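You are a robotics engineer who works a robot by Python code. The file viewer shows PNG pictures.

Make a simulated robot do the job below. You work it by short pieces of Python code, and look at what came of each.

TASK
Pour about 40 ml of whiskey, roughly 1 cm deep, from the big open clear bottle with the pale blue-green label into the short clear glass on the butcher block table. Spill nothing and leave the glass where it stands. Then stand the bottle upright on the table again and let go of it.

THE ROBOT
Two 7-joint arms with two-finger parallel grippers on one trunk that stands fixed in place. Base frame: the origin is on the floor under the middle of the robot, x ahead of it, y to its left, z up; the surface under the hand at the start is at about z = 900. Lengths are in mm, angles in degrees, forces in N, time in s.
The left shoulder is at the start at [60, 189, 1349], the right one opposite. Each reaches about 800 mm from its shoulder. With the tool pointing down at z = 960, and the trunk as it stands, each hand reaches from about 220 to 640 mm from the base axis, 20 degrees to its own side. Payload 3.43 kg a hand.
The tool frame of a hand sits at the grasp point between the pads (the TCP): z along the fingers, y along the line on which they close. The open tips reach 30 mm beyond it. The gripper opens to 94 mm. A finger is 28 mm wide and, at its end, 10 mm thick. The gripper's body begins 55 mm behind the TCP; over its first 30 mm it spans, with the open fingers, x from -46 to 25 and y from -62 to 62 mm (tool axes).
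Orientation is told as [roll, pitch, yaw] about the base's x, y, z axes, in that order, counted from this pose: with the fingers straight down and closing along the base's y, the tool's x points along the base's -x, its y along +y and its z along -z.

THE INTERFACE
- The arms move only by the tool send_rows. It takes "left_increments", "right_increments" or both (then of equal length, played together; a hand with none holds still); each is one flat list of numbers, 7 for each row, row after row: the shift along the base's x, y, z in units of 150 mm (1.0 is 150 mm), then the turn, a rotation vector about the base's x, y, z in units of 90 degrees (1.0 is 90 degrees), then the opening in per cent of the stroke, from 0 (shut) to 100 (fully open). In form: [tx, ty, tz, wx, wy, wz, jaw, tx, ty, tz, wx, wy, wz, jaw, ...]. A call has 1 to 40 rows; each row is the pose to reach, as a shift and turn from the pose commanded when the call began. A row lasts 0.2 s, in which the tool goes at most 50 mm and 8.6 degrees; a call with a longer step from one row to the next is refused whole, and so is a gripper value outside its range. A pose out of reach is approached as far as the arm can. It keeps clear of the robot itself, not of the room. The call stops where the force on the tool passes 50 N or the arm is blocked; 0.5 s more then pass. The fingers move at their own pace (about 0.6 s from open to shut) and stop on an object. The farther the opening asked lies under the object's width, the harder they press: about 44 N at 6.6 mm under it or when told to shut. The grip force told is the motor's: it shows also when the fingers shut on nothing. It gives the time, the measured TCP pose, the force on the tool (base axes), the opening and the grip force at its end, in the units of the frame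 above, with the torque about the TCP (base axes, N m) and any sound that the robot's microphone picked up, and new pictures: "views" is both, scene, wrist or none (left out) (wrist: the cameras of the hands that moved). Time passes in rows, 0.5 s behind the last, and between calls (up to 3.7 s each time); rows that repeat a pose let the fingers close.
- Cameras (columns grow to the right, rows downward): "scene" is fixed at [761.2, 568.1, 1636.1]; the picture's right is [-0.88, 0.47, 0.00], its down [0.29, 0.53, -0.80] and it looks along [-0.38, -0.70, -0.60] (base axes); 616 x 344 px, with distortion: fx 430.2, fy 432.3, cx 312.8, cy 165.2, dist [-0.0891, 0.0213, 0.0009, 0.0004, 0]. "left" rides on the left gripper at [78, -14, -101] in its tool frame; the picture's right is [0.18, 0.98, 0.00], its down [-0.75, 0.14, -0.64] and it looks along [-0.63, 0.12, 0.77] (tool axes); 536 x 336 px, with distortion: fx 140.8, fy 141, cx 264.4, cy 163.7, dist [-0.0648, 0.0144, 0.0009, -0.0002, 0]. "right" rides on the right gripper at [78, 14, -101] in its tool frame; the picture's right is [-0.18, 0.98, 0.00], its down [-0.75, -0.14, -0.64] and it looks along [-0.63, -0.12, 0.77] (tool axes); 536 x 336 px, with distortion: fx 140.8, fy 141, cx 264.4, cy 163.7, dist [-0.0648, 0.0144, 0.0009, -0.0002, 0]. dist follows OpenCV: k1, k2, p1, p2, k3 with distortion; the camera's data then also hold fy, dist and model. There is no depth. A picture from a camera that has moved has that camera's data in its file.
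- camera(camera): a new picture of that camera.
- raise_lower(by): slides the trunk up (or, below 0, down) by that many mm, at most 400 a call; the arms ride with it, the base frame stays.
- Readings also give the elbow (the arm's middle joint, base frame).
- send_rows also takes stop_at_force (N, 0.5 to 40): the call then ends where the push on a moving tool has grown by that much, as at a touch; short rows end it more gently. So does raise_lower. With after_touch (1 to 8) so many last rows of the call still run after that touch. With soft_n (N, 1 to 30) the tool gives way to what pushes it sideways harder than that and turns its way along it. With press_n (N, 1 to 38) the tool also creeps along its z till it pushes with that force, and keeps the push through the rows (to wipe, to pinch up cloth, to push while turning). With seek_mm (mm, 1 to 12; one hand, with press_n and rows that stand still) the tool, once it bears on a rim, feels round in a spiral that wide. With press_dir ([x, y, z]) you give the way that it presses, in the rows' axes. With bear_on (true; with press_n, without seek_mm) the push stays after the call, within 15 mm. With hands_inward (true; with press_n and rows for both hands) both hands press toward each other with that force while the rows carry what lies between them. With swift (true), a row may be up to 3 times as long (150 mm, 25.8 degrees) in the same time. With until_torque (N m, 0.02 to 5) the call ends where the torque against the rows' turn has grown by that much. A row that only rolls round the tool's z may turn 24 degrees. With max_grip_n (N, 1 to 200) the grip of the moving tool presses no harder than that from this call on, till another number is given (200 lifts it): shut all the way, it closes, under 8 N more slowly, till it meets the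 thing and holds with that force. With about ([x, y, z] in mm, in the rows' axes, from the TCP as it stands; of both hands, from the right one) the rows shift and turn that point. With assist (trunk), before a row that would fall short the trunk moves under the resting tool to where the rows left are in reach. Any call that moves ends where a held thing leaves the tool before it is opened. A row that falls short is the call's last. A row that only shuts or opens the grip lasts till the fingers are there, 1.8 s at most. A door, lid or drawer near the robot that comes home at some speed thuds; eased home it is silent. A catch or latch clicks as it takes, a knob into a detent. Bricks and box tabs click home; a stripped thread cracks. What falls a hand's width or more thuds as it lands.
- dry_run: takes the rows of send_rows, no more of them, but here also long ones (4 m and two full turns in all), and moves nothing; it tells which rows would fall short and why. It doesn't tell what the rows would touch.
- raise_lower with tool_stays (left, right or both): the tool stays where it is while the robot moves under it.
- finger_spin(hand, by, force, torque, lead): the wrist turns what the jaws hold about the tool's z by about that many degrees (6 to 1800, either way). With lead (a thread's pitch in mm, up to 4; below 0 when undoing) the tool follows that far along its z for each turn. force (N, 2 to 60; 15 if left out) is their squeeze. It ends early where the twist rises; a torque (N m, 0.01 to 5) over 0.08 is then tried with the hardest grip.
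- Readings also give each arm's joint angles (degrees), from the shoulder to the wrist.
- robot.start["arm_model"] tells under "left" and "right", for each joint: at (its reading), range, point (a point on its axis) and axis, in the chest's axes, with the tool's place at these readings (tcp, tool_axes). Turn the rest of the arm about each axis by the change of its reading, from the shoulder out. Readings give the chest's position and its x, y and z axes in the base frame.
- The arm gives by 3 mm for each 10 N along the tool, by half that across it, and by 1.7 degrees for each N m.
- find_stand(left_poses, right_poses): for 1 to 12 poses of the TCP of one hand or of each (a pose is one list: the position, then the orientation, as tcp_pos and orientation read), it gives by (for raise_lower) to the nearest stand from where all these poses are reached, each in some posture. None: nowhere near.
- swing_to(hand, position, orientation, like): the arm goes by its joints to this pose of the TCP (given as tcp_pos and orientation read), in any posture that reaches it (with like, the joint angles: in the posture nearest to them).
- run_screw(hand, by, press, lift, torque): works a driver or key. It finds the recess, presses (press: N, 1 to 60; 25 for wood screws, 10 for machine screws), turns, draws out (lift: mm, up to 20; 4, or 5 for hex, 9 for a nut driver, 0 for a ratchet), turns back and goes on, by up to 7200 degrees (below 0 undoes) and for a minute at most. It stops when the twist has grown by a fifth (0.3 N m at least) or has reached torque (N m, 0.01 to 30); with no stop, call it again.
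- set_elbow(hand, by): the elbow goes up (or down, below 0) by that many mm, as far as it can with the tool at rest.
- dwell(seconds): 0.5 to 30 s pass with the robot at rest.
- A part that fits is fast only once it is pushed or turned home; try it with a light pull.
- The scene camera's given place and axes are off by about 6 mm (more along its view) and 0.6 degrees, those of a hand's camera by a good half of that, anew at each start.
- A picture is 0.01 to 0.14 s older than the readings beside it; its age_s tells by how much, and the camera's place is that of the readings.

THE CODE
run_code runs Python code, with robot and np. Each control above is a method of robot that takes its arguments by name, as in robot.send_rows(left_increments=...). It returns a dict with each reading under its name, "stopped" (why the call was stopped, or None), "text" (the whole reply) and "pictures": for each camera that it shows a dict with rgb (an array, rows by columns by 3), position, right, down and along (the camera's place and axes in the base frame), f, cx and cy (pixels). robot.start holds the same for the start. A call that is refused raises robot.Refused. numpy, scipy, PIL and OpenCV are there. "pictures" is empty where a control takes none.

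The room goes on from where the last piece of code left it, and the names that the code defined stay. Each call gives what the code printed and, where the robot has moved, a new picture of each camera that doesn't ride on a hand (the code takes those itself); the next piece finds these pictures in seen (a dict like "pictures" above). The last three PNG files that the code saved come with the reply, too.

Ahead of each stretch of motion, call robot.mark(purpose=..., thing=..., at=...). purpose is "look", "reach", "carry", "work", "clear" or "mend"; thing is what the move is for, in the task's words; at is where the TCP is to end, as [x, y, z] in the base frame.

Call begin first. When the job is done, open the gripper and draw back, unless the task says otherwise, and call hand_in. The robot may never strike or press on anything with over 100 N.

Request:
begin()

```text
The code runs in /workdir/runs/start0.
time_s: 0.0
left_tcp_pos: [363.9, 196.9, 1328.6]
left_orientation: [0.1, 0.0, 0.1]
left_force: [0.4, -0.4, -0.6]
left_torque: [0.05, -0.02, -0.01]
left_finger_gap: 94.1
left_grasp_force: 0.1
left_joint angles: [1.6, 6.9, -3.9, 122.3, 0.0, 54.8, -1.6]
left_elbow: [123.2, 191.3, 1663.5]
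right_tcp_pos: [320.9, -139.9, 1325.2]
right_orientation: [0.0, 0.0, -0.1]
right_force: [0.7, 0.1, 0.1]
right_torque: [0.03, 0.01, 0.02]
right_finger_gap: 93.9
right_grasp_force: 0.0
right_joint angles: [-10.6, -0.1, -2.4, 129.5, 0.0, 52.9, 10.7]
right_elbow: [83.5, -183.5, 1664.6]
trunk travel left (down, up): [-921.0, 69.0]
chest position: [0.8, 0.1, 1348.0]
chest axes: [[1.0, 0.0, -0.0007], [0.0, 1.0, -0.0001], [0.0007, 0.0001, 1.0]]
at 0 s; pictures: scene
```

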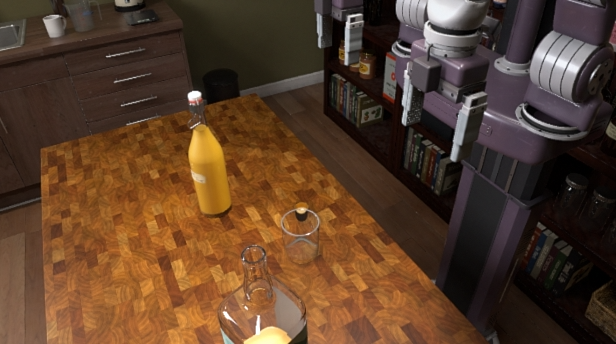

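```python
from PIL import Image
import cv2, json
print(robot.start.keys())
print(robot.start['arm_model'])
P={}
for c in ['scene','left','right']:
    r=robot.camera(camera=c)
    p=r['pictures'][c];P[c]=p
    print({k:v for k,v in p.items() if k!='rgb'})
    im=Image.fromarray(p['rgb']); im.resize((im.width*3,im.height*3),Image.LANCZOS).save(c+'.png')
```

```text
dict_keys(['stopped', 'text', 'time_s', 'left_tcp_pos', 'left_orientation', 'left_force', 'left_torque', 'left_finger_gap', 'left_grasp_force', 'left_joint angles', 'left_elbow', 'right_tcp_pos', 'right_orientation', 'right_force', 'right_torque', 'right_finger_gap', 'right_grasp_force', 'right_joint angles', 'right_elbow', 'trunk travel left (down, up)', 'chest position', 'chest axes', 'pictures', 'arm_model'])
{'left': {'at': [1.59, 6.9, -3.94, 122.29, 0.0, 54.75, -1.59], 'range': [[-129.0, 129.0], [-18.0, 155.0], [-26.0, 95.0], [2.0, 147.0], [-164.0, 164.0], [-115.0, 55.0], [-172.0, 172.0]], 'point': [[59.1, 188.7, -99.5], [59.0, 188.7, 0.5], [78.0, 189.2, 158.1], [120.6, 190.3, 314.9], [211.3, 192.9, 293.3], [361.5, 197.1, 187.3], [361.6, 197.1, 117.3]], 'axis': [[-0.0007, -0.0001, 1.0], [-0.0278, 0.9996, 0.0001], [-0.0278, 0.9996, 0.0001], [-0.0278, 0.9996, 0.0001], [-0.8167, -0.0228, 0.5766], [-0.0278, 0.9996, 0.0001], [-0.0006, -0.0002, 1.0]], 'slides': [False, False, False, False, False, False, False], 'tcp': [361.7, 197.1, -17.7], 'tool_axes': [[-1.0, 0.0, -0.0006], [0.0, 1.0, 0.0002], [0.0006, 0.0002, -1.0]]}, 'right': {'at': [-10.65, -0.07, -2.37, 129.5, -0.01, 52.94, 10.65], 'range': [[-129.0, 129.0], [-18.0, 155.0], [-26.0, 95.0], [2.0, 147.0], [-164.0, 164.0], [-115.0, 55.0], [-172.0, 172.0]], 'point': [[59.1, -189.0, -99.6], [59.0, -189.0, 0.4], [58.7, -189.1, 159.2], [86.0, -183.9, 319.3], [174.4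, -167.3, 294.9], [318.8, -140.2, 184.1], [318.8, -140.2, 114.1]], 'axis': [[0.0007, 0.0001, -1.0], [-0.1848, 0.9828, 0.0], [-0.1848, 0.9828, 0.0], [-0.1848, 0.9828, 0.0], [0.7847, 0.1475, -0.6021], [-0.1848, 0.9828, -0.0001], [0.0007, 0.0, -1.0]], 'slides': [False, False, False, False, False, False, False], 'tcp': [318.9, -140.1, -20.9], 'tool_axes': [[-1.0, 0.0, -0.0007], [0.0, 1.0, 0.0], [0.0007, 0.0, -1.0]]}}
{'position': array([ 761.2,  568.1, 1636.1]), 'right': array([-0.881 ,  0.4731,  0.    ]), 'down': array([ 0.2858,  0.5322, -0.7969]), 'along': array([-0.377 , -0.7021, -0.6041]), 'f': 430.2, 'cx': 312.8, 'cy': 165.2, 'fy': 432.3, 'dist': array([-0.0891,  0.0213,  0.0009,  0.0004,  0.    ]), 'model': 'radial', 'age_s': 0.014}
{'position': array([ 285.8,  182.9, 1430.2]), 'right': array([-0.1834,  0.983 , -0.0013]), 'down': array([0.7534, 0.1414, 0.6422]), 'along': array([ 0.6316,  0.1168, -0.7665]), 'f': 140.8, 'cx': 264.4, 'cy': 163.7, 'fy': 141.0, 'dist': array([-0.0648,  0.0144,  0.0009, -0.0002,  0.    ]), 'model': 'radial', 'age_s': 0.046}
{'position': array([ 241.7, -124.4, 1428. ]), 'right': array([ 0.1845,  0.9828, -0.0016]), 'down': array([ 0.753 , -0.1403,  0.6429]), 'along': array([ 0.6316, -0.1199, -0.766 ]), 'f': 140.8, 'cx': 264.4, 'cy': 163.7, 'fy': 141.0, 'dist': array([-0.0648,  0.0144,  0.0009, -0.0002,  0.    ]), 'model': 'radial', 'age_s': 0.032}
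at 0 s; pictures: scene.png, left.png, right.png
```

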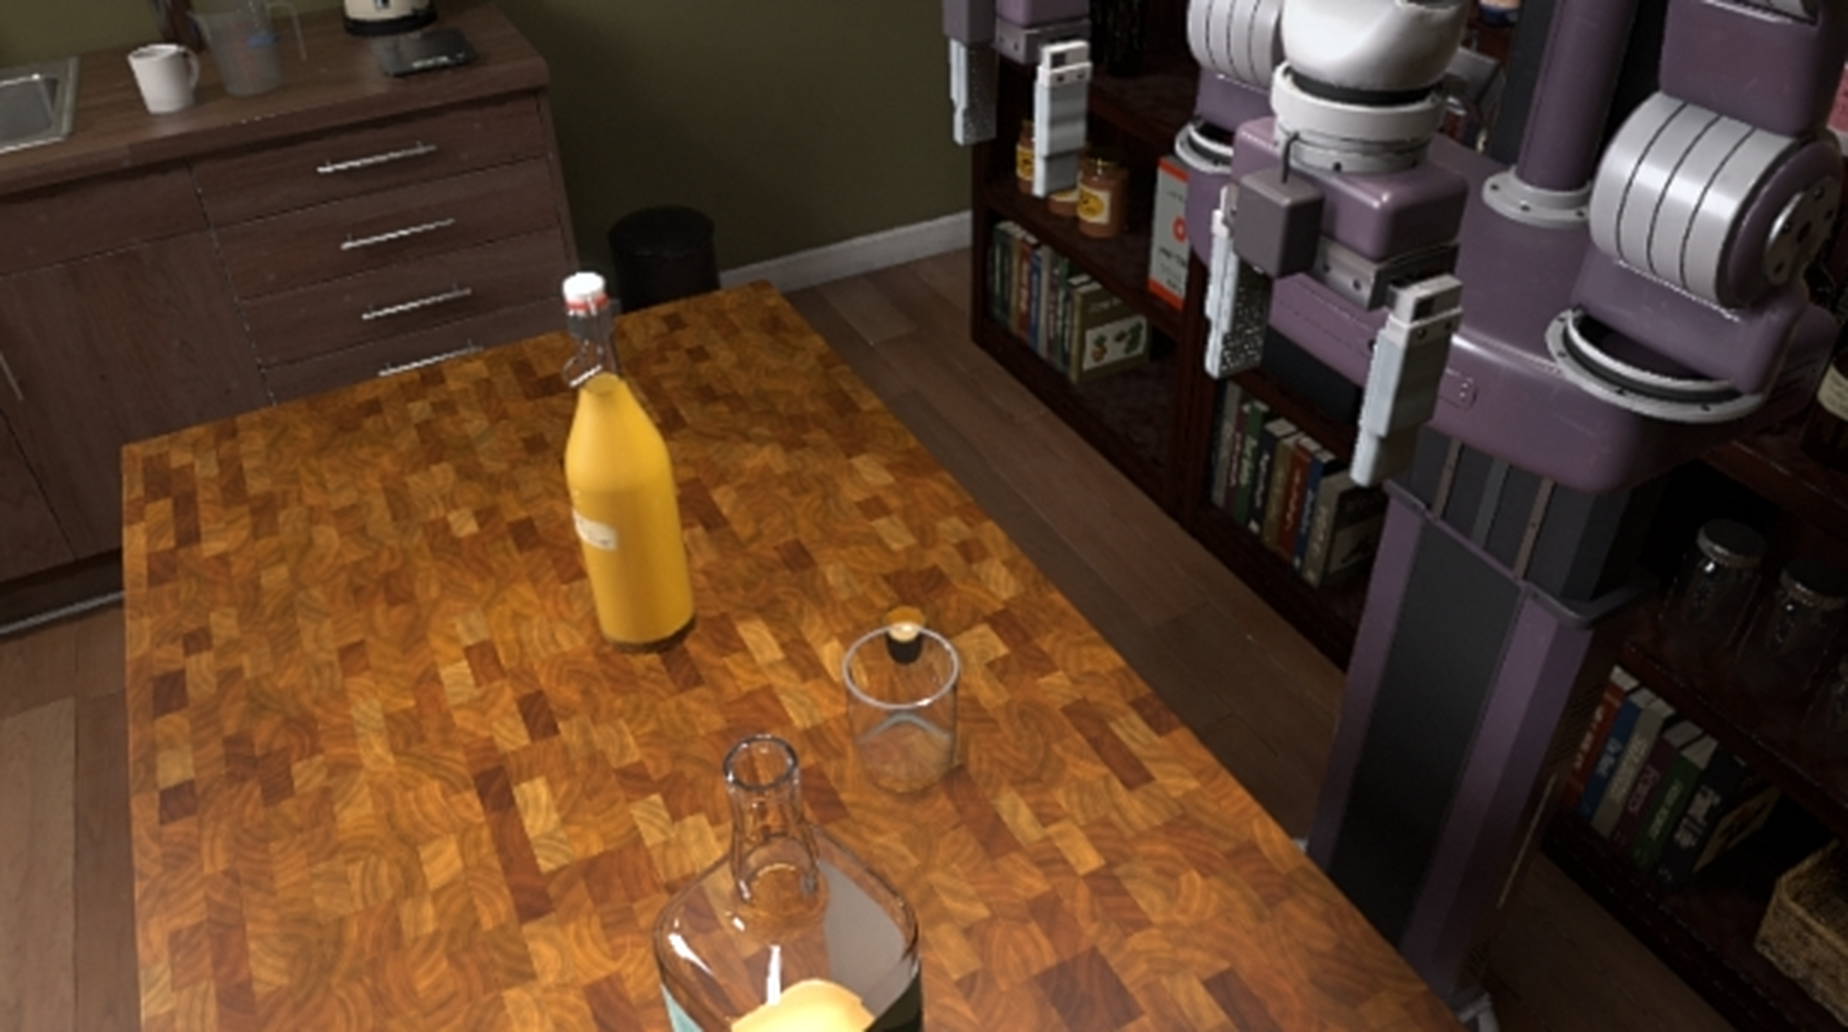

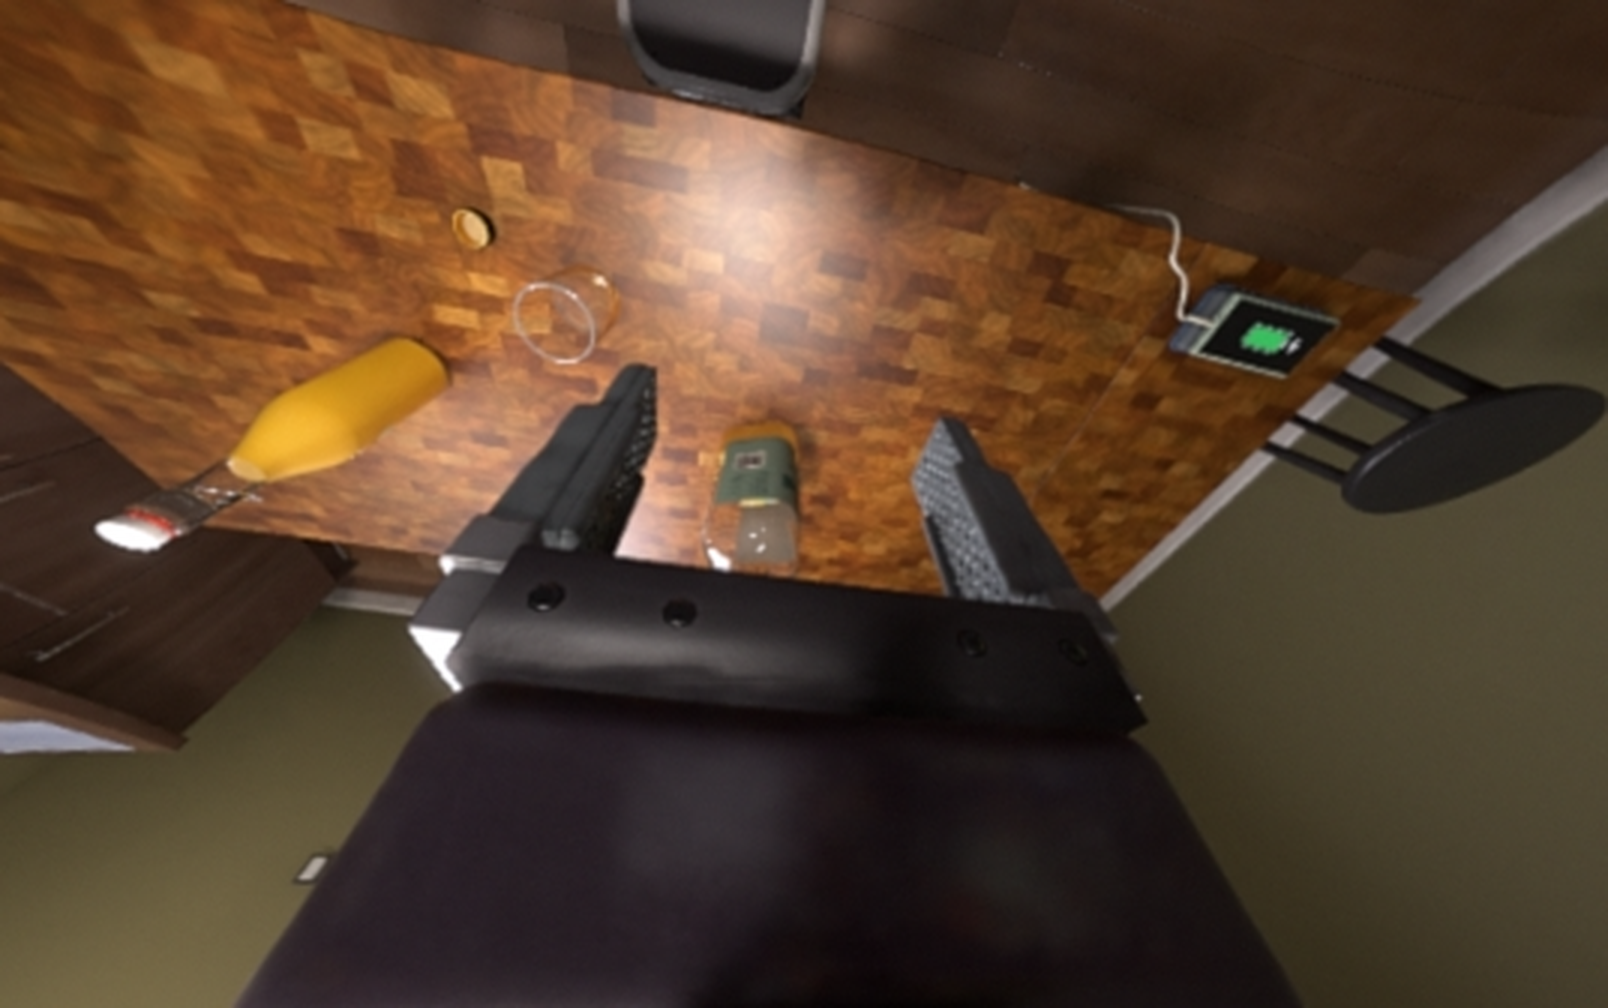

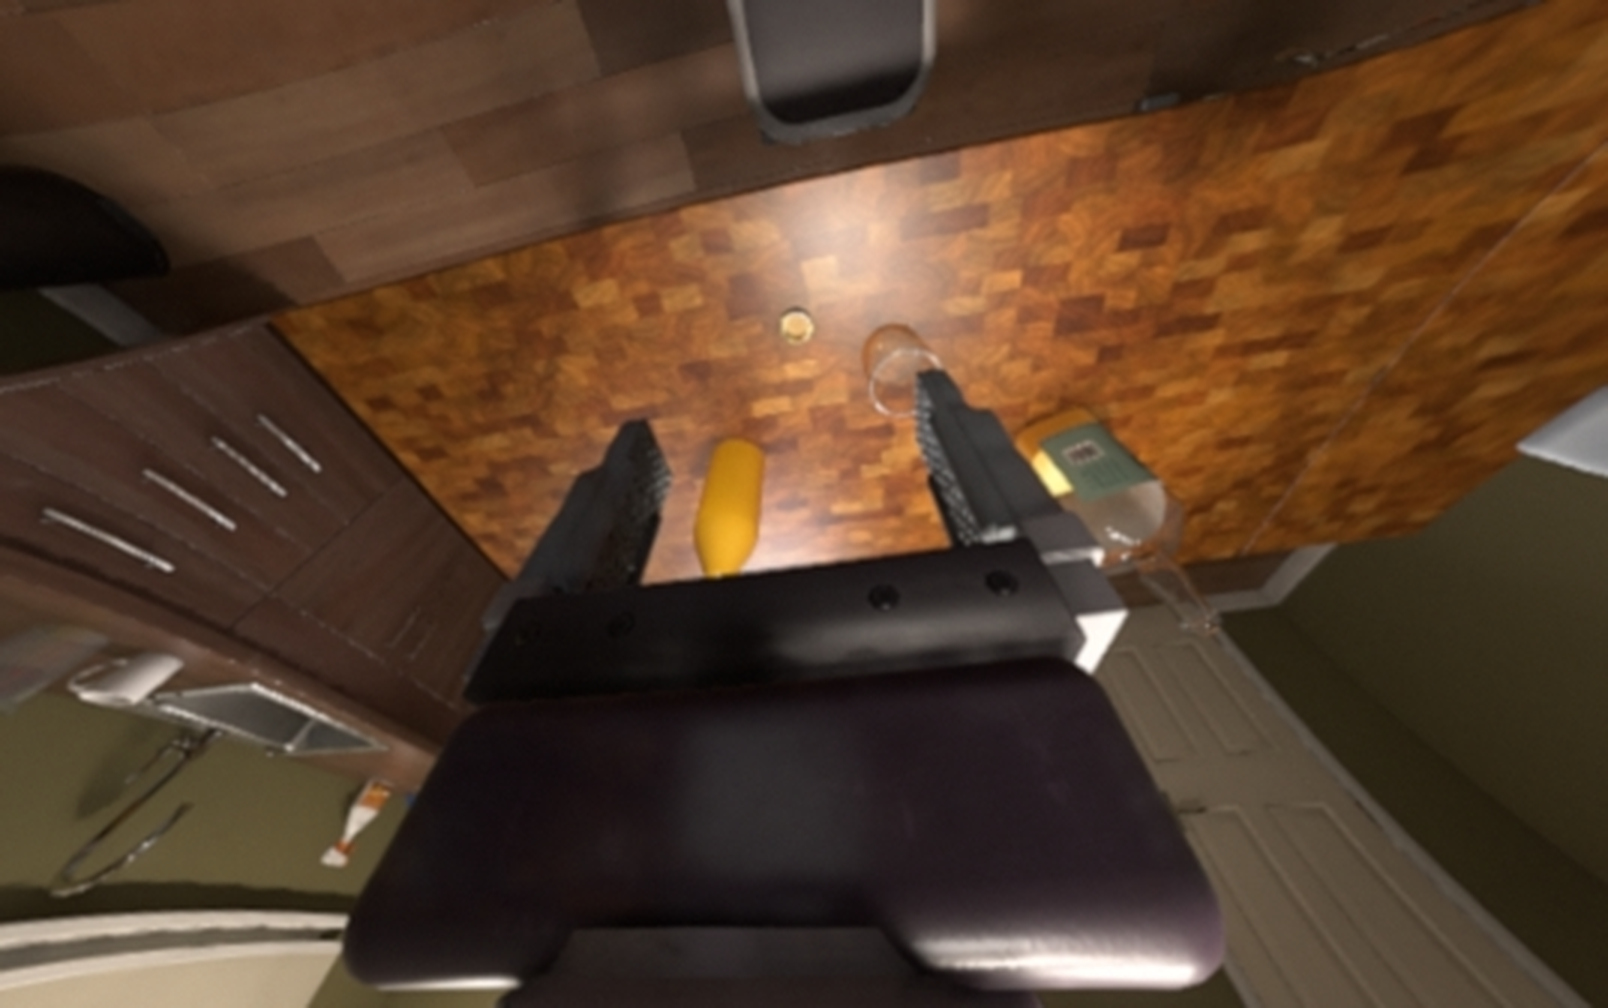

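```python
from PIL import ImageDraw
from scipy.spatial.transform import Rotation as Rot
from scipy.optimize import least_squares
def K(p): return np.array([[p['f'],0,p['cx']],[0,p['fy'],p['cy']],[0,0,1.]])
def Rc(p): return np.array([p['right'],p['down'],p['along']])
def proj(p,X):
    X=np.atleast_2d(X).astype(float); c=(X-p['position'])@Rc(p).T
    x=c[:,0]/c[:,2];y=c[:,1]/c[:,2];r2=x*x+y*y;k1,k2,p1,p2,k3=p['dist']
    s=1+k1*r2+k2*r2**2+k3*r2**3
    xd=x*s+2*p1*x*y+p2*(r2+2*x*x); yd=y*s+p1*(r2+2*y*y)+2*p2*x*y
    return np.c_[p['f']*xd+p['cx'],p['fy']*yd+p['cy']]
def ray(p,u,v):
    q=cv2.undistortPointsIter(np.array([[[u,v]]],float),K(p),np.array(p['dist'],float),None,None,(3,100,1e-9))[0,0]
    d=np.array([q[0],q[1],1])@Rc(p); return d/np.linalg.norm(d)
def onz(p,u,v,z):
    d=ray(p,u,v); return p['position']+d*(z-p['position'][2])/d[2]
def tri(obs):
    A=np.zeros((3,3));b=np.zeros(3)
    for p,u,v in obs:
        d=ray(p,u,v);M=np.eye(3)-np.outer(d,d);A+=M;b+=M@p['position']
    X=np.linalg.solve(A,b); return X,[np.round(proj(p,X)[0]-[u,v],1) for p,u,v in obs]
def snap(c,n=6):
    ps=[robot.camera(camera=c)['pictures'][c] for i in range(n)]
    p=dict(ps[-1]); p['rgb']=np.mean([q['rgb'].astype(float) for q in ps],0).round().astype(np.uint8); return p
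def crop(p,box,s,name=None,lines=(),grid=10,gamma=1.0):
    x0,y0,x1,y1=box
    a=p['rgb']
    if gamma!=1: a=(255*(a/255.)**gamma).astype(np.uint8)
    im=Image.fromarray(a).crop(box).resize(((x1-x0)*s,(y1-y0)*s),Image.BICUBIC)
    d=ImageDraw.Draw(im)
    if grid:
        for x in range(-(-x0//grid)*grid,x1,grid):
            X=(x-x0+.5)*s; d.line([X,0,X,8],fill='cyan'); d.text((X+2,8),str(x),fill='cyan')
            for y in range(-(-y0//grid)*grid,y1,grid):
                Y=(y-y0+.5)*s; d.ellipse([X-1,Y-1,X+1,Y+1],fill='cyan')
        for y in range(-(-y0//grid)*grid,y1,grid):
            Y=(y-y0+.5)*s; d.line([0,Y,8,Y],fill='cyan'); d.text((10,Y-5),str(y),fill='cyan')
    for L in lines:
        uv=proj(p,L); pts=[((u-x0+.5)*s,(v-y0+.5)*s) for u,v in uv]
        if len(pts)==1: d.ellipse([pts[0][0]-3,pts[0][1]-3,pts[0][0]+3,pts[0][1]+3],outline='lime')
        else: d.line(pts,fill='lime')
    if name: im.save(name)
    return im
def circ(c,r,n=60):
    t=np.linspace(0,2*np.pi,n+1); return np.c_[c[0]+r*np.cos(t),c[1]+r*np.sin(t),np.full(n+1,c[2])]
S0=snap('scene');L0=snap('left');R0=snap('right')
print(robot.camera(camera='scene')['text'])
crop(S0,(200,190,340,344),7,'a.png')
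crop(L0,(140,60,290,200),8,'b.png')
crop(R0,(270,95,420,220),8,'c.png')
```

```text
taken
at 0 s; pictures: a.png, b.png, c.png
```

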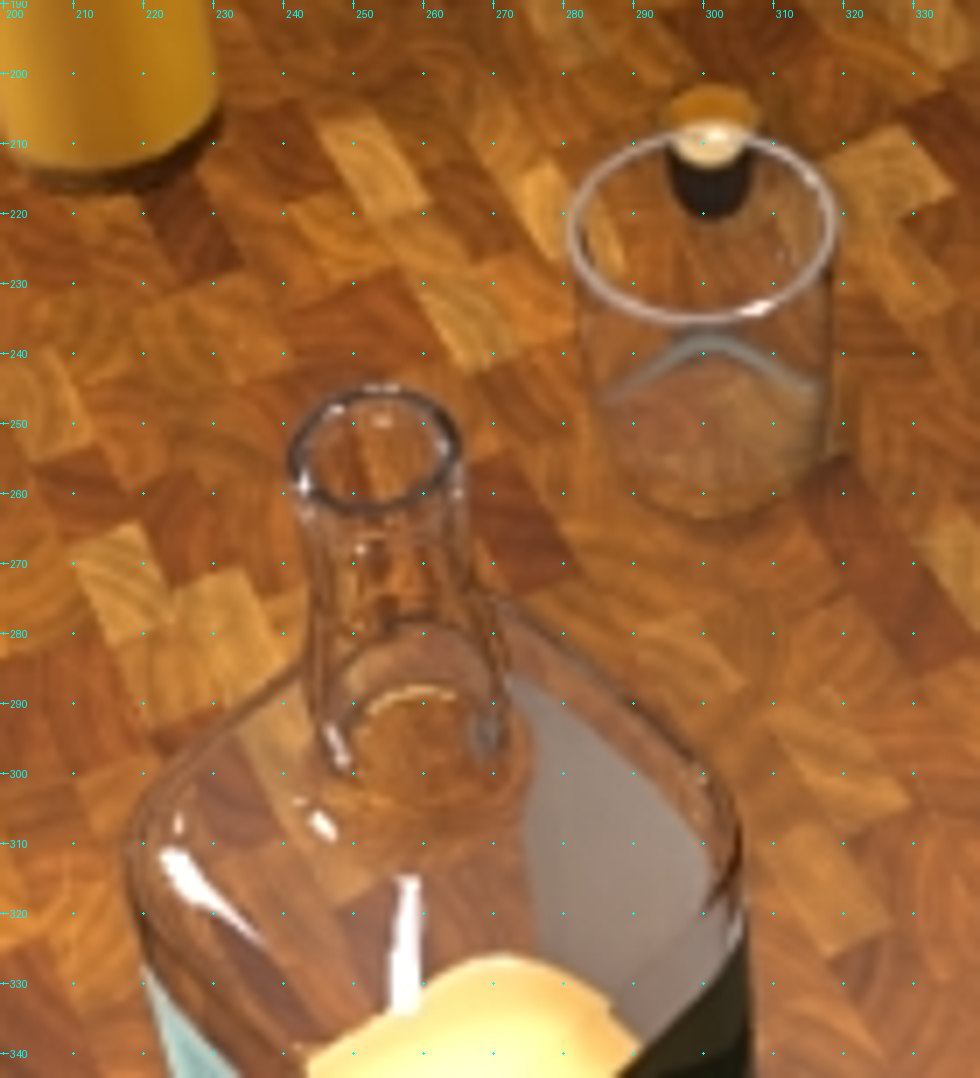

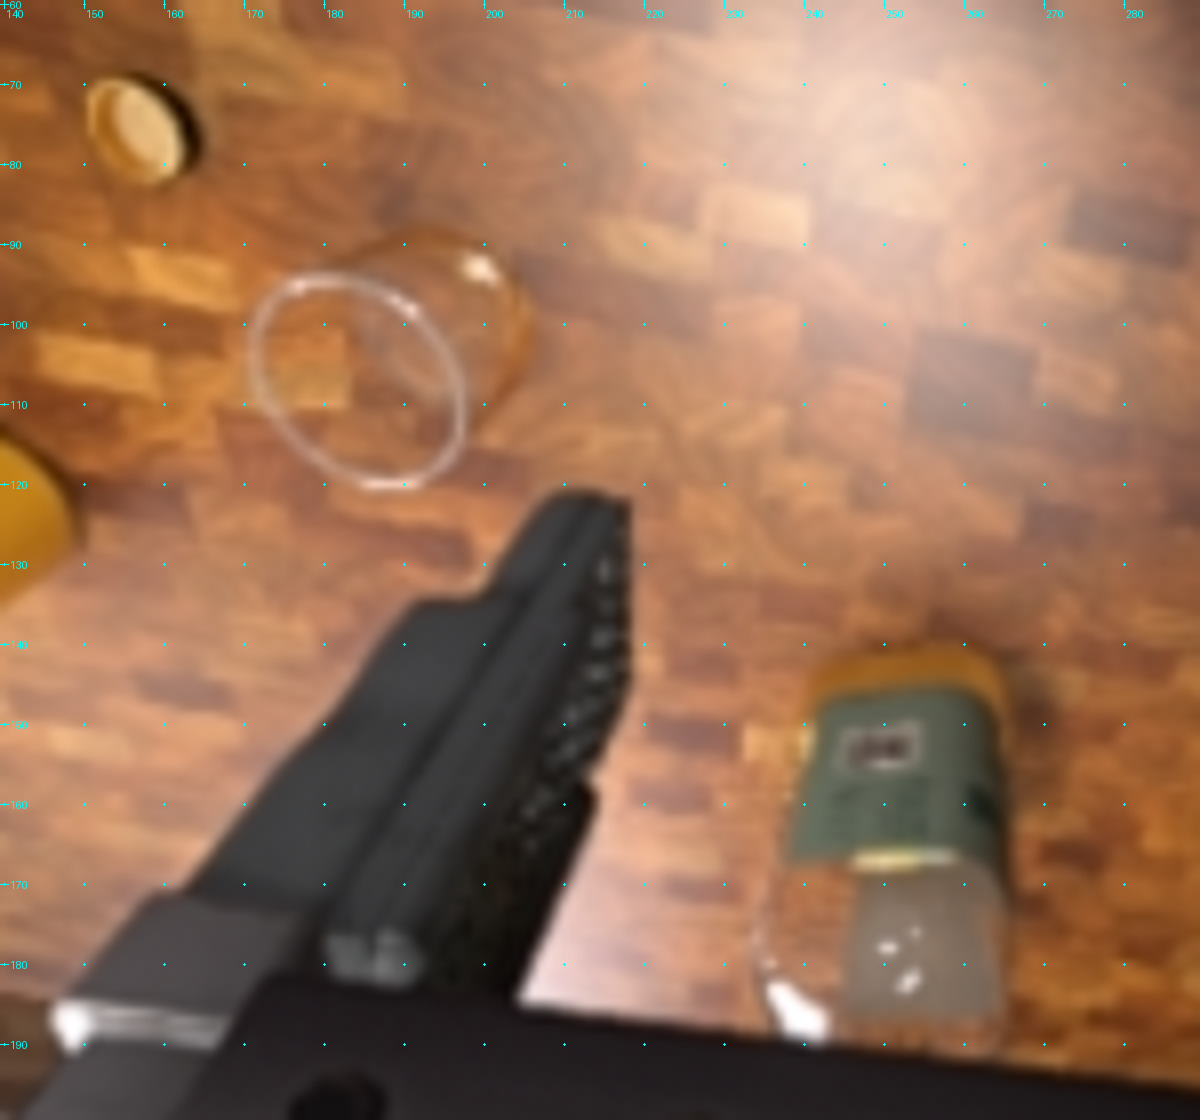

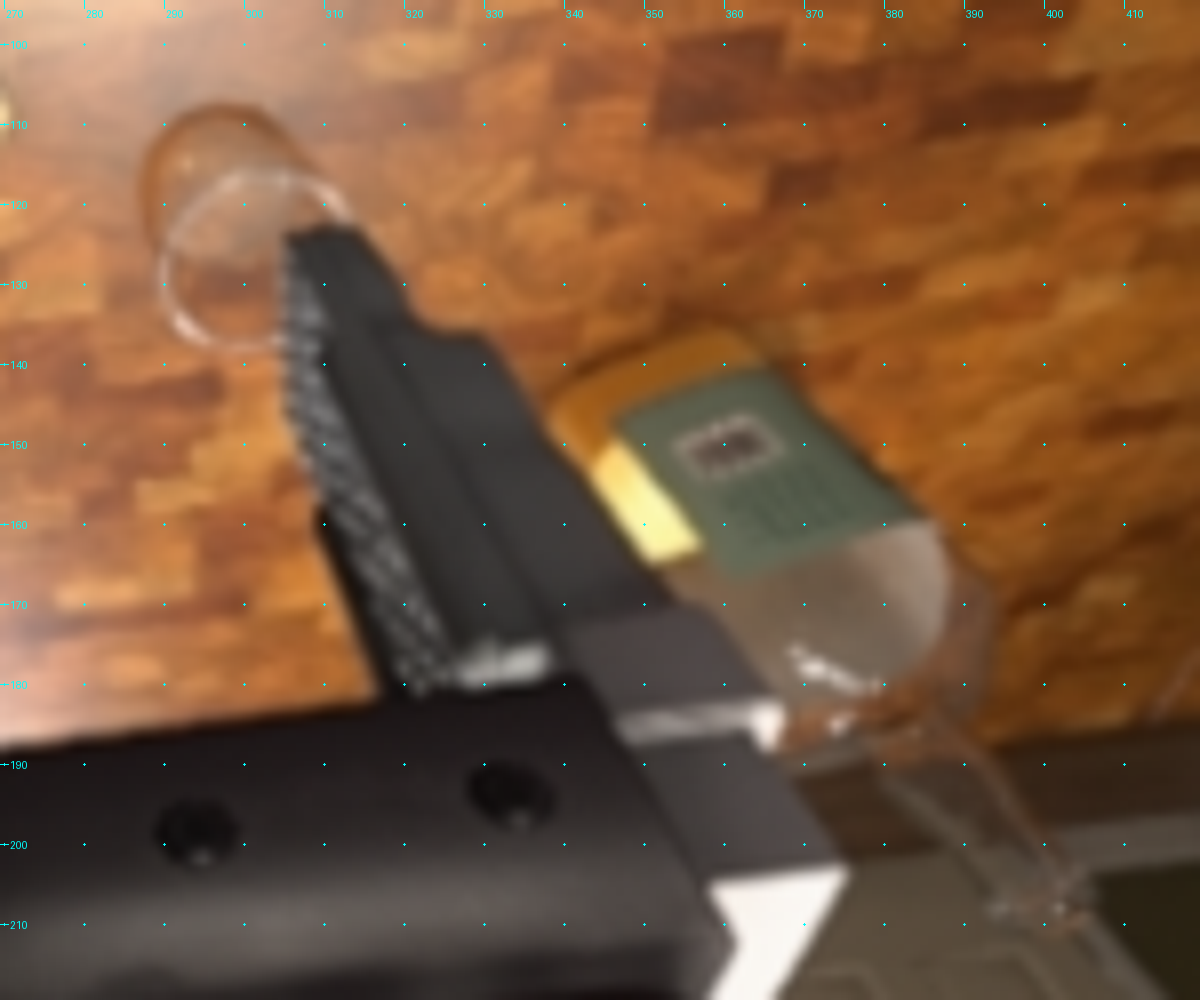

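```python
print('glass rim',tri([(S0,299.8,222),(L0,184.2,107.2),(R0,301.8,127.3)]))
print('mouth',tri([(S0,253.2,253.7),(R0,400,208)]))
print('cap',tri([(S0,301.3,207),(L0,156.2,76),(R0,265.3,108.3)]))
print('label corner',tri([(L0,237.5,167),(R0,361,167)]))
print('label corner',tri([(L0,242.3,146.8),(R0,346.3,146.7)]))
print('barcode',tri([(L0,249.5,153),(R0,360.3,150.3)]))
def ortho(p,z=900,x0=150,x1=850,y0=-500,y1=500,s=1):
    xs=np.arange(x1,x0,-s);ys=np.arange(y1,y0,-s)
    X,Y=np.meshgrid(xs,ys,indexing='ij')
    uv=proj(p,np.c_[X.ravel(),Y.ravel(),np.full(X.size,z)]).astype(np.float32)
    return cv2.remap(p['rgb'],uv[:,0].reshape(X.shape),uv[:,1].reshape(X.shape),cv2.INTER_CUBIC)
for n,p in zip('abc',[S0,L0,R0]): Image.fromarray(ortho(p)).save(n+'.png')
```

```text
glass rim (array([471.92756114, -38.13828396, 979.46617229]), [array([-1.7, -2.1]), array([1.8, 0.1]), array([-0.1, -0.7])])
mouth (array([ 654.82087609,  201.68172282, 1211.7749029 ]), [array([-1.9, -0.9]), array([ 0.6, -0.7])])
cap (array([ 410.96448721, -153.94403259,  903.26982676]), [array([-1.6, -2. ]), array([2. , 0.1]), array([-0.1, -0.6])])
label corner (array([ 616.41476155,  150.00323307, 1066.97157273]), [array([ 0., -0.]), array([-0. ,  0.1])])
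label corner (array([613.16343199, 151.39581961, 944.26331627]), [array([ 0. , -0.2]), array([-0. ,  0.2])])
barcode (array([605.62079002, 184.03548688, 989.57611422]), [array([ 0.1, -0.2]), array([-0. ,  0.2])])
at 0 s; pictures: a.png, b.png, c.png
```

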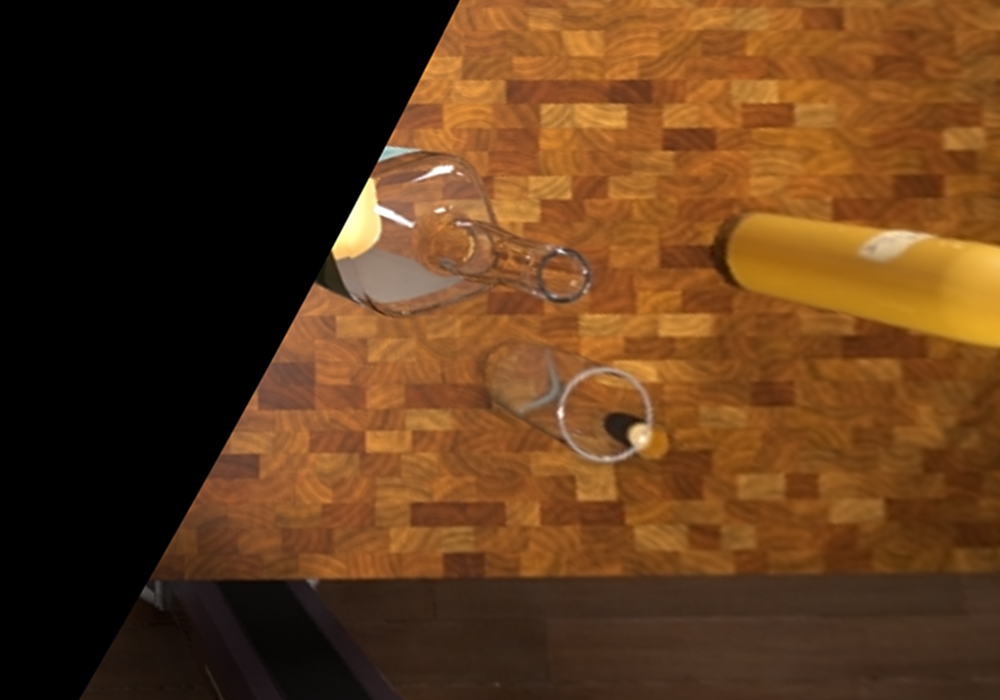

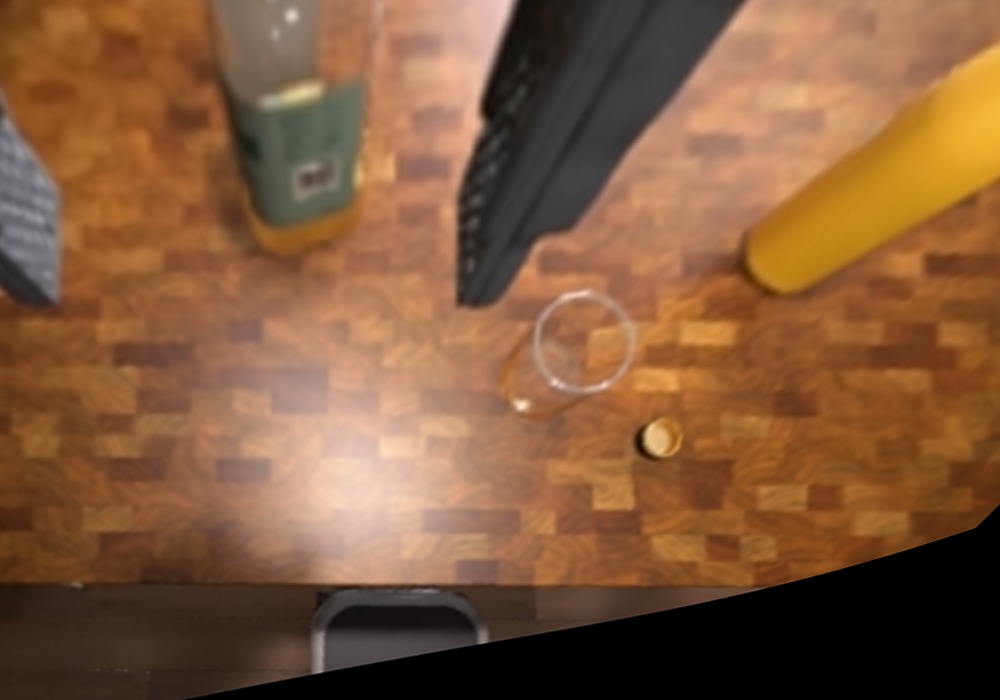

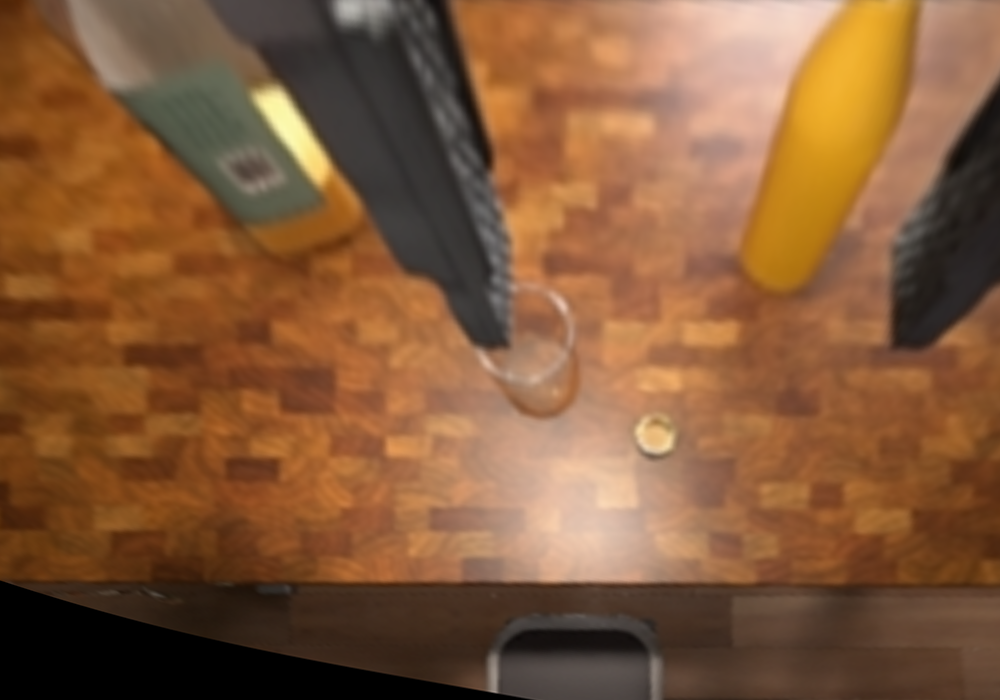

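```python
def hp(im,s1=2,s2=14):
    g=np.log(cv2.cvtColor(im,cv2.COLOR_RGB2GRAY).astype(np.float32)+8)
    return cv2.GaussianBlur(g,(0,0),s1)-cv2.GaussianBlur(g,(0,0),s2)
def matches(pa,pb,z=900,x0=270,x1=900,y0=-650,y1=600,h=40,sr=28,step=35,thr=0.8):
    A=ortho(pa,z,x0,x1,y0,y1);B=ortho(pb,z,x0,x1,y0,y1)
    def wood(I):
        I=I.astype(int); return (I[...,0]>I[...,2]+25)&(I[...,0]>I[...,1]+12)
    ma,mb=wood(A),wood(B);a,b=hp(A,3),hp(B,3);out=[]
    for i in range(h+sr,A.shape[0]-h-sr+1,step):
        for j in range(h+sr,A.shape[1]-h-sr+1,step):
            if ma[i-h:i+h,j-h:j+h].mean()<.99 or mb[i-h-5:i+h+5,j-h-5:j+h+5].mean()<.99: continue
            r=cv2.matchTemplate(b[i-h-sr:i+h+sr,j-h-sr:j+h+sr],a[i-h:i+h,j-h:j+h],cv2.TM_CCOEFF_NORMED)
            _,m,_,(u,v)=cv2.minMaxLoc(r)
            if m<thr or u in(0,2*sr) or v in (0,2*sr): continue
            du=.5*(r[v,u-1]-r[v,u+1])/(r[v,u-1]-2*m+r[v,u+1]);dv=.5*(r[v-1,u]-r[v+1,u])/(r[v-1,u]-2*m+r[v+1,u])
            Xa=[x1-i,y1-j,z];Xb=[x1-(i+v+dv-sr),y1-(j+u+du-sr),z]
            out.append(np.r_[proj(pa,Xa)[0],proj(pb,Xb)[0]])
    return np.array(out)
M={('S','L'):matches(S0,L0),('S','R'):matches(S0,R0),('L','R'):matches(L0,R0)}
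print({k:len(v) for k,v in M.items()})
def adj(p,d):
    q=dict(p);R=Rc(p); U,_,Vt=np.linalg.svd(R);R=U@Vt
    q['position']=p['position']+d[:3]@R
    R2=Rot.from_rotvec(np.radians(d[3:6])).as_matrix()@R
    q['right'],q['down'],q['along']=R2; return q
def rays(p,uv):
    q=cv2.undistortPointsIter(np.array(uv,float).reshape(-1,1,2),K(p),np.array(p['dist'],float),None,None,(3,50,1e-9))[:,0]
    d=np.c_[q,np.ones(len(q))]@Rc(p); return d/np.linalg.norm(d,axis=1)[:,None]
def onzs(p,uv,z):
    d=rays(p,uv); return p['position']+d*((z-p['position'][2])/d[:,2])[:,None]
pts3=[[('S',299.8,222),('L',184.2,107.2),('R',301.8,127.3)],[('S',253.2,253.7),('R',400,208)]]
def res(x):
    C={'S':adj(S0,x[0:6]),'L':adj(L0,x[6:12]),'R':adj(R0,x[12:18])};z=x[18]
    r=[x[0:3]/[3.5,3.5,6],x[3:6]/.35,x[6:9]/2,x[9:12]/.2,x[12:15]/2,x[15:18]/.2,[(z-900)/6]]
    for (a,b),m in M.items():
        e=(onzs(C[a],m[:,:2],z)-onzs(C[b],m[:,2:],z))[:,:2].ravel()/2
        r.append(np.sign(e)*np.sqrt(np.log1p(e*e)))
    for o in pts3:
        X,_=tri([(C[c],u,v) for c,u,v in o])
        for c,u,v in o: r.append((proj(C[c],X)[0]-[u,v])/1)
    return np.concatenate(r)
x0=np.zeros(19);x0[18]=900
s=least_squares(res,x0);cal=s.x;print(np.round(cal,2),np.median(np.abs(s.fun)))
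print(np.round(np.sqrt(np.diag(np.linalg.inv(s.jac.T@s.jac))),2))
S,L,R=adj(S0,cal[0:6]),adj(L0,cal[6:12]),adj(R0,cal[12:18])
print('glass rim',tri([(S,299.8,222),(L,184.2,107.2),(R,301.8,127.3)]))
print('mouth',tri([(S,253.2,253.7),(R,400,208)]))
print('label corner',tri([(L,237.5,167),(R,361,167)]))
print('label corner',tri([(L,242.3,146.8),(R,346.3,146.7)]))
print('barcode',tri([(L,249.5,153),(R,360.3,150.3)]))
def tips(t):
    t=np.array(t); return [np.array([[-14,s*47,-30],[14,s*47,-30],[14,s*57,-30],[-14,s*57,-30],[-14,s*47,-30]])+t for s in(1,-1)]
crop(S,(300,0,500,180),6,'a.png',lines=tips(robot.start['left_tcp_pos'])+tips(robot.start['right_tcp_pos']))
crop(L,(160,100,380,220),6,'b.png',lines=tips(robot.start['left_tcp_pos']))
crop(R,(160,100,380,220),6,'c.png',lines=tips(robot.start['right_tcp_pos']))
```

```text
{('S', 'L'): 79, ('S', 'R'): 98, ('L', 'R'): 167}
[ 1.4000e+00 -2.0200e+00  1.4200e+00 -4.3000e-01  1.9000e-01 -7.3000e-01
 -7.2000e-01  1.0000e-01  3.4200e+00 -4.0000e-02 -9.0000e-02  6.0000e-02
  2.1000e-01  2.9000e-01 -3.1400e+00  9.0000e-02 -2.4000e-01 -1.2000e-01
  8.9582e+02] 0.10966306070401283
[2.35 2.07 3.85 0.07 0.12 0.1  1.51 1.48 1.4  0.1  0.11 0.11 1.71 1.51
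 1.42 0.08 0.11 0.11 2.94]
glass rim (array([471.03155853, -36.96312344, 987.89478515]), [array([ 0.2, -0.3]), array([0.4, 0.2]), array([-0.2,  0. ])])
mouth (array([ 652.75316819,  200.21815776, 1218.79404026]), [array([-0.1, -0.1]), array([ 0. , -0.1])])
label corner (array([ 612.23148786,  151.04156333, 1072.8595022 ]), [array([-0.1,  0.3]), array([-0. , -0.3])])
label corner (array([608.99270948, 152.47456227, 951.96885155]), [array([ 0., -0.]), array([-0.,  0.])])
barcode (array([600.94274794, 184.38982005, 997.41180026]), [array([ 0., -0.]), array([-0.,  0.])])
at 0 s; pictures: a.png, b.png, c.png
```

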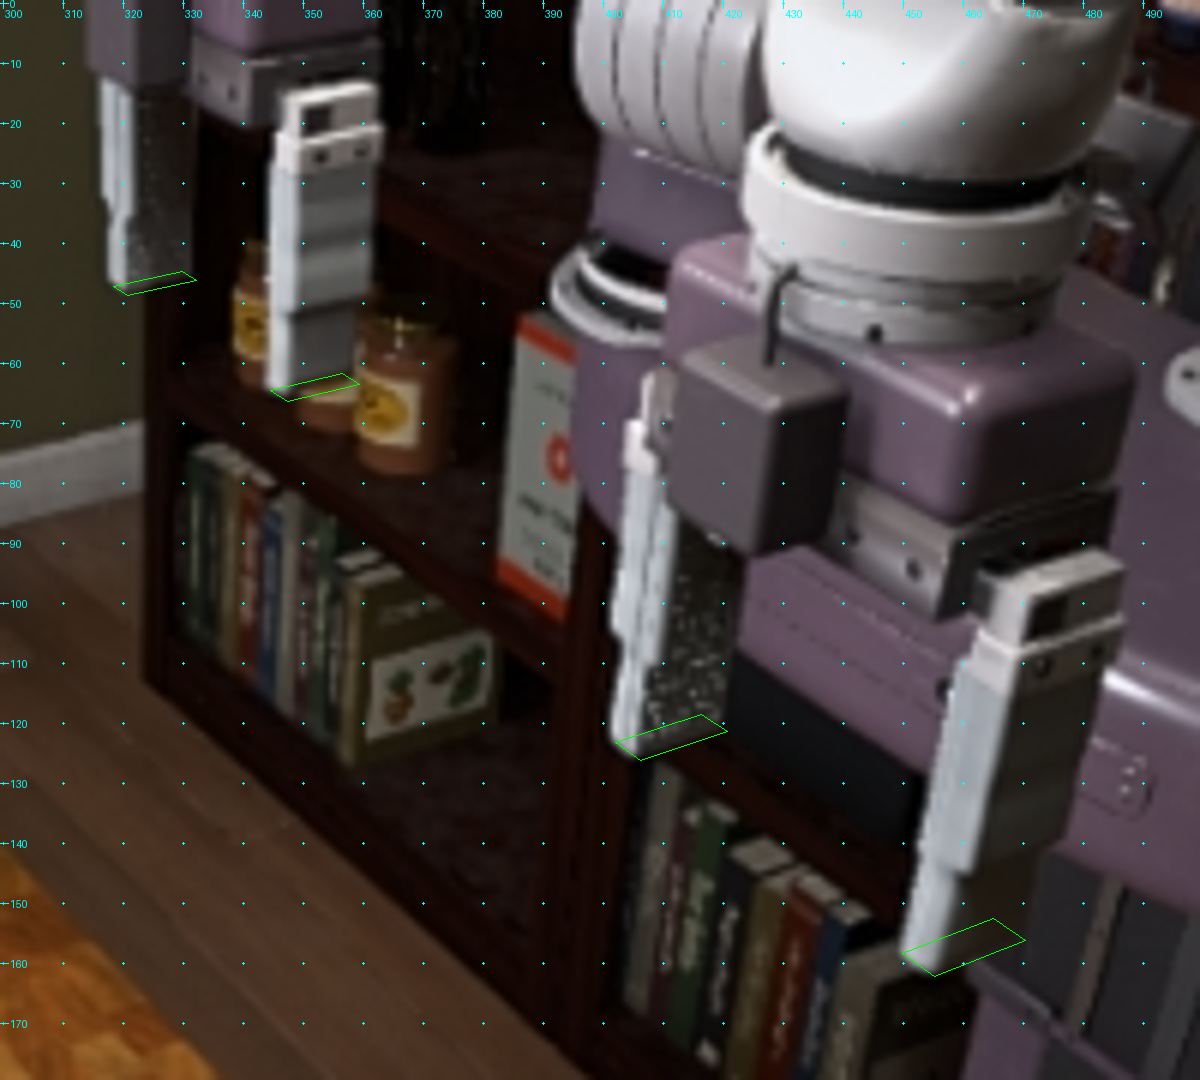

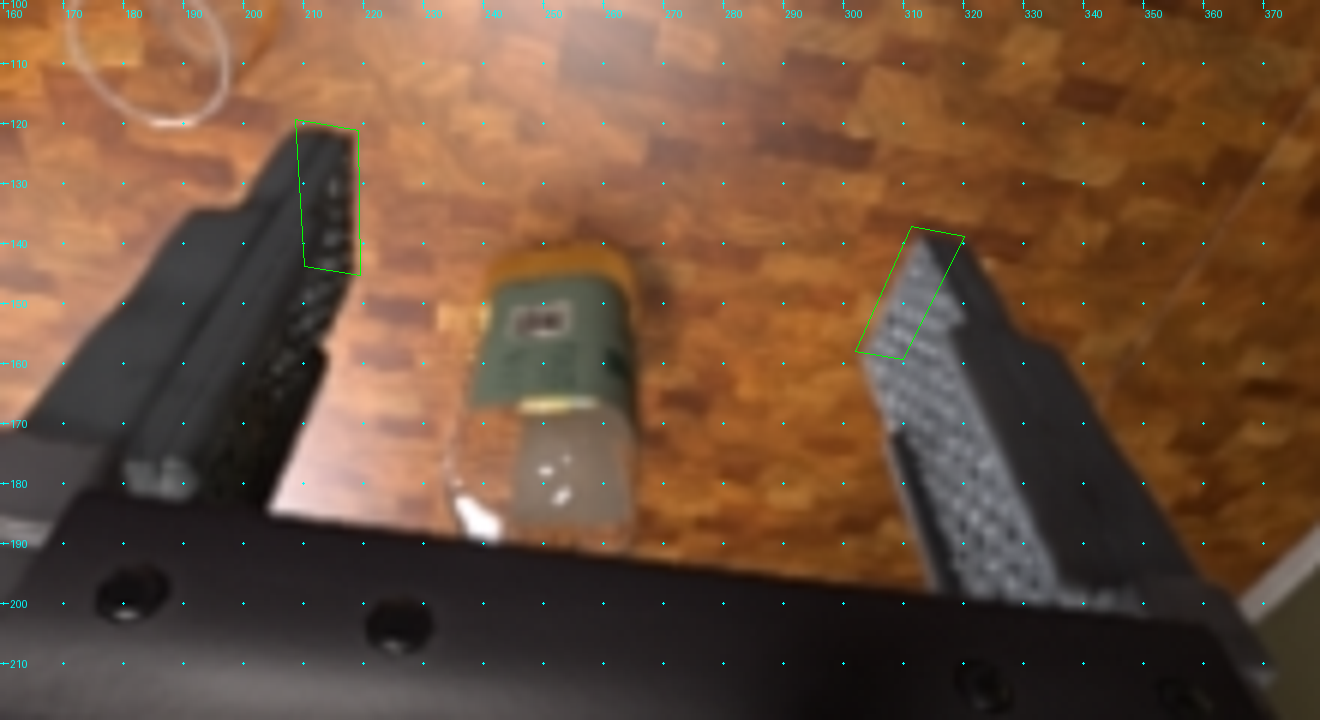

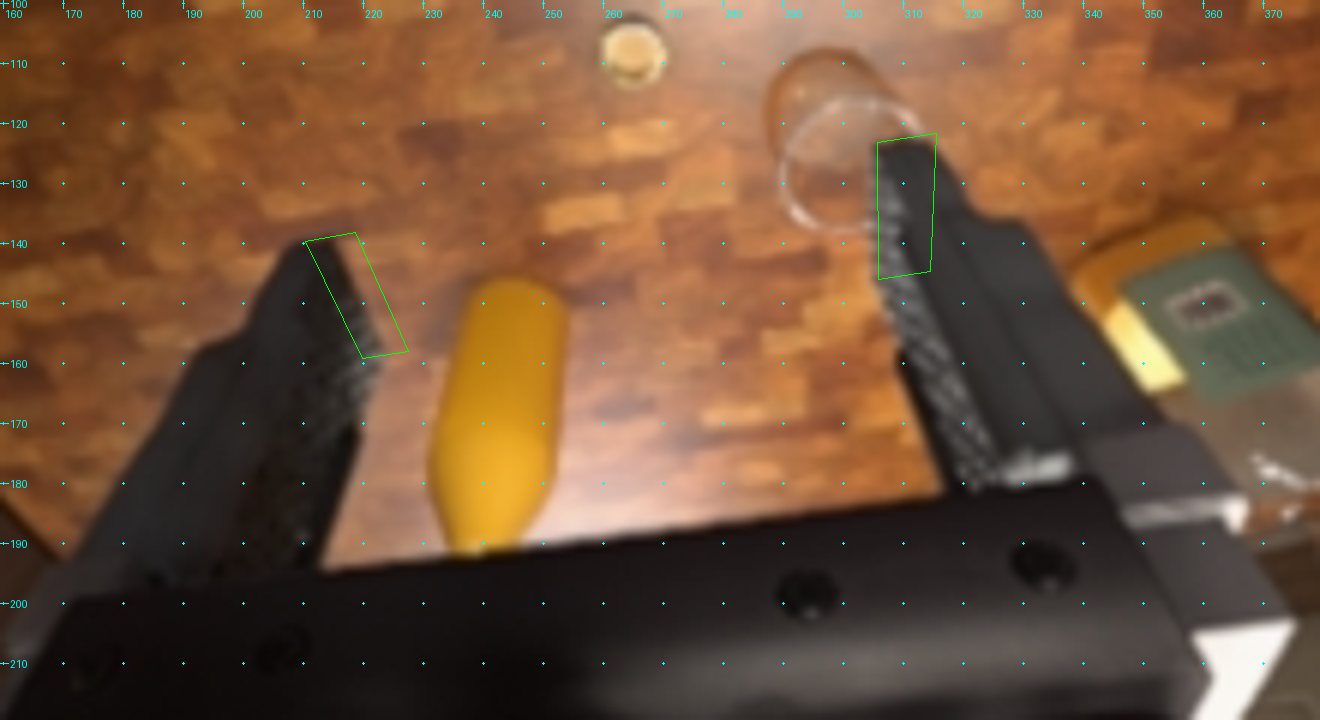

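```python
np.set_printoptions(suppress=True,precision=2,linewidth=150)
def rrect(c,a,b,r,yaw,z):
    pts=[]
    for k,(sx,sy) in enumerate([(1,1),(-1,1),(-1,-1),(1,-1)]):
        for t in np.linspace(k*90,k*90+90,10):
            t=np.radians(t);pts.append([sx*(a/2-r)+r*np.cos(t),sy*(b/2-r)+r*np.sin(t)])
    pts.append(pts[0]);pts=np.array(pts);y=np.radians(yaw)
    q=pts@np.array([[np.cos(y),np.sin(y)],[-np.sin(y),np.cos(y)]])+c[:2]
    return np.c_[q,np.full(len(q),z)]
B=np.array([652.7,200.2,1218.8])
ls=[rrect(B,105,105,26,19,z) for z in (900,952,1073,1105)]+[circ(B,15.5),circ([B[0],B[1],1145],19)]
crop(S,(200,230,340,344),9,'a.png',lines=ls)
crop(L,(215,125,290,200),14,'b.png',lines=ls)
crop(R,(325,125,420,220),11,'c.png',lines=ls)
```

```text
at 0 s; pictures: a.png, b.png, c.png
```

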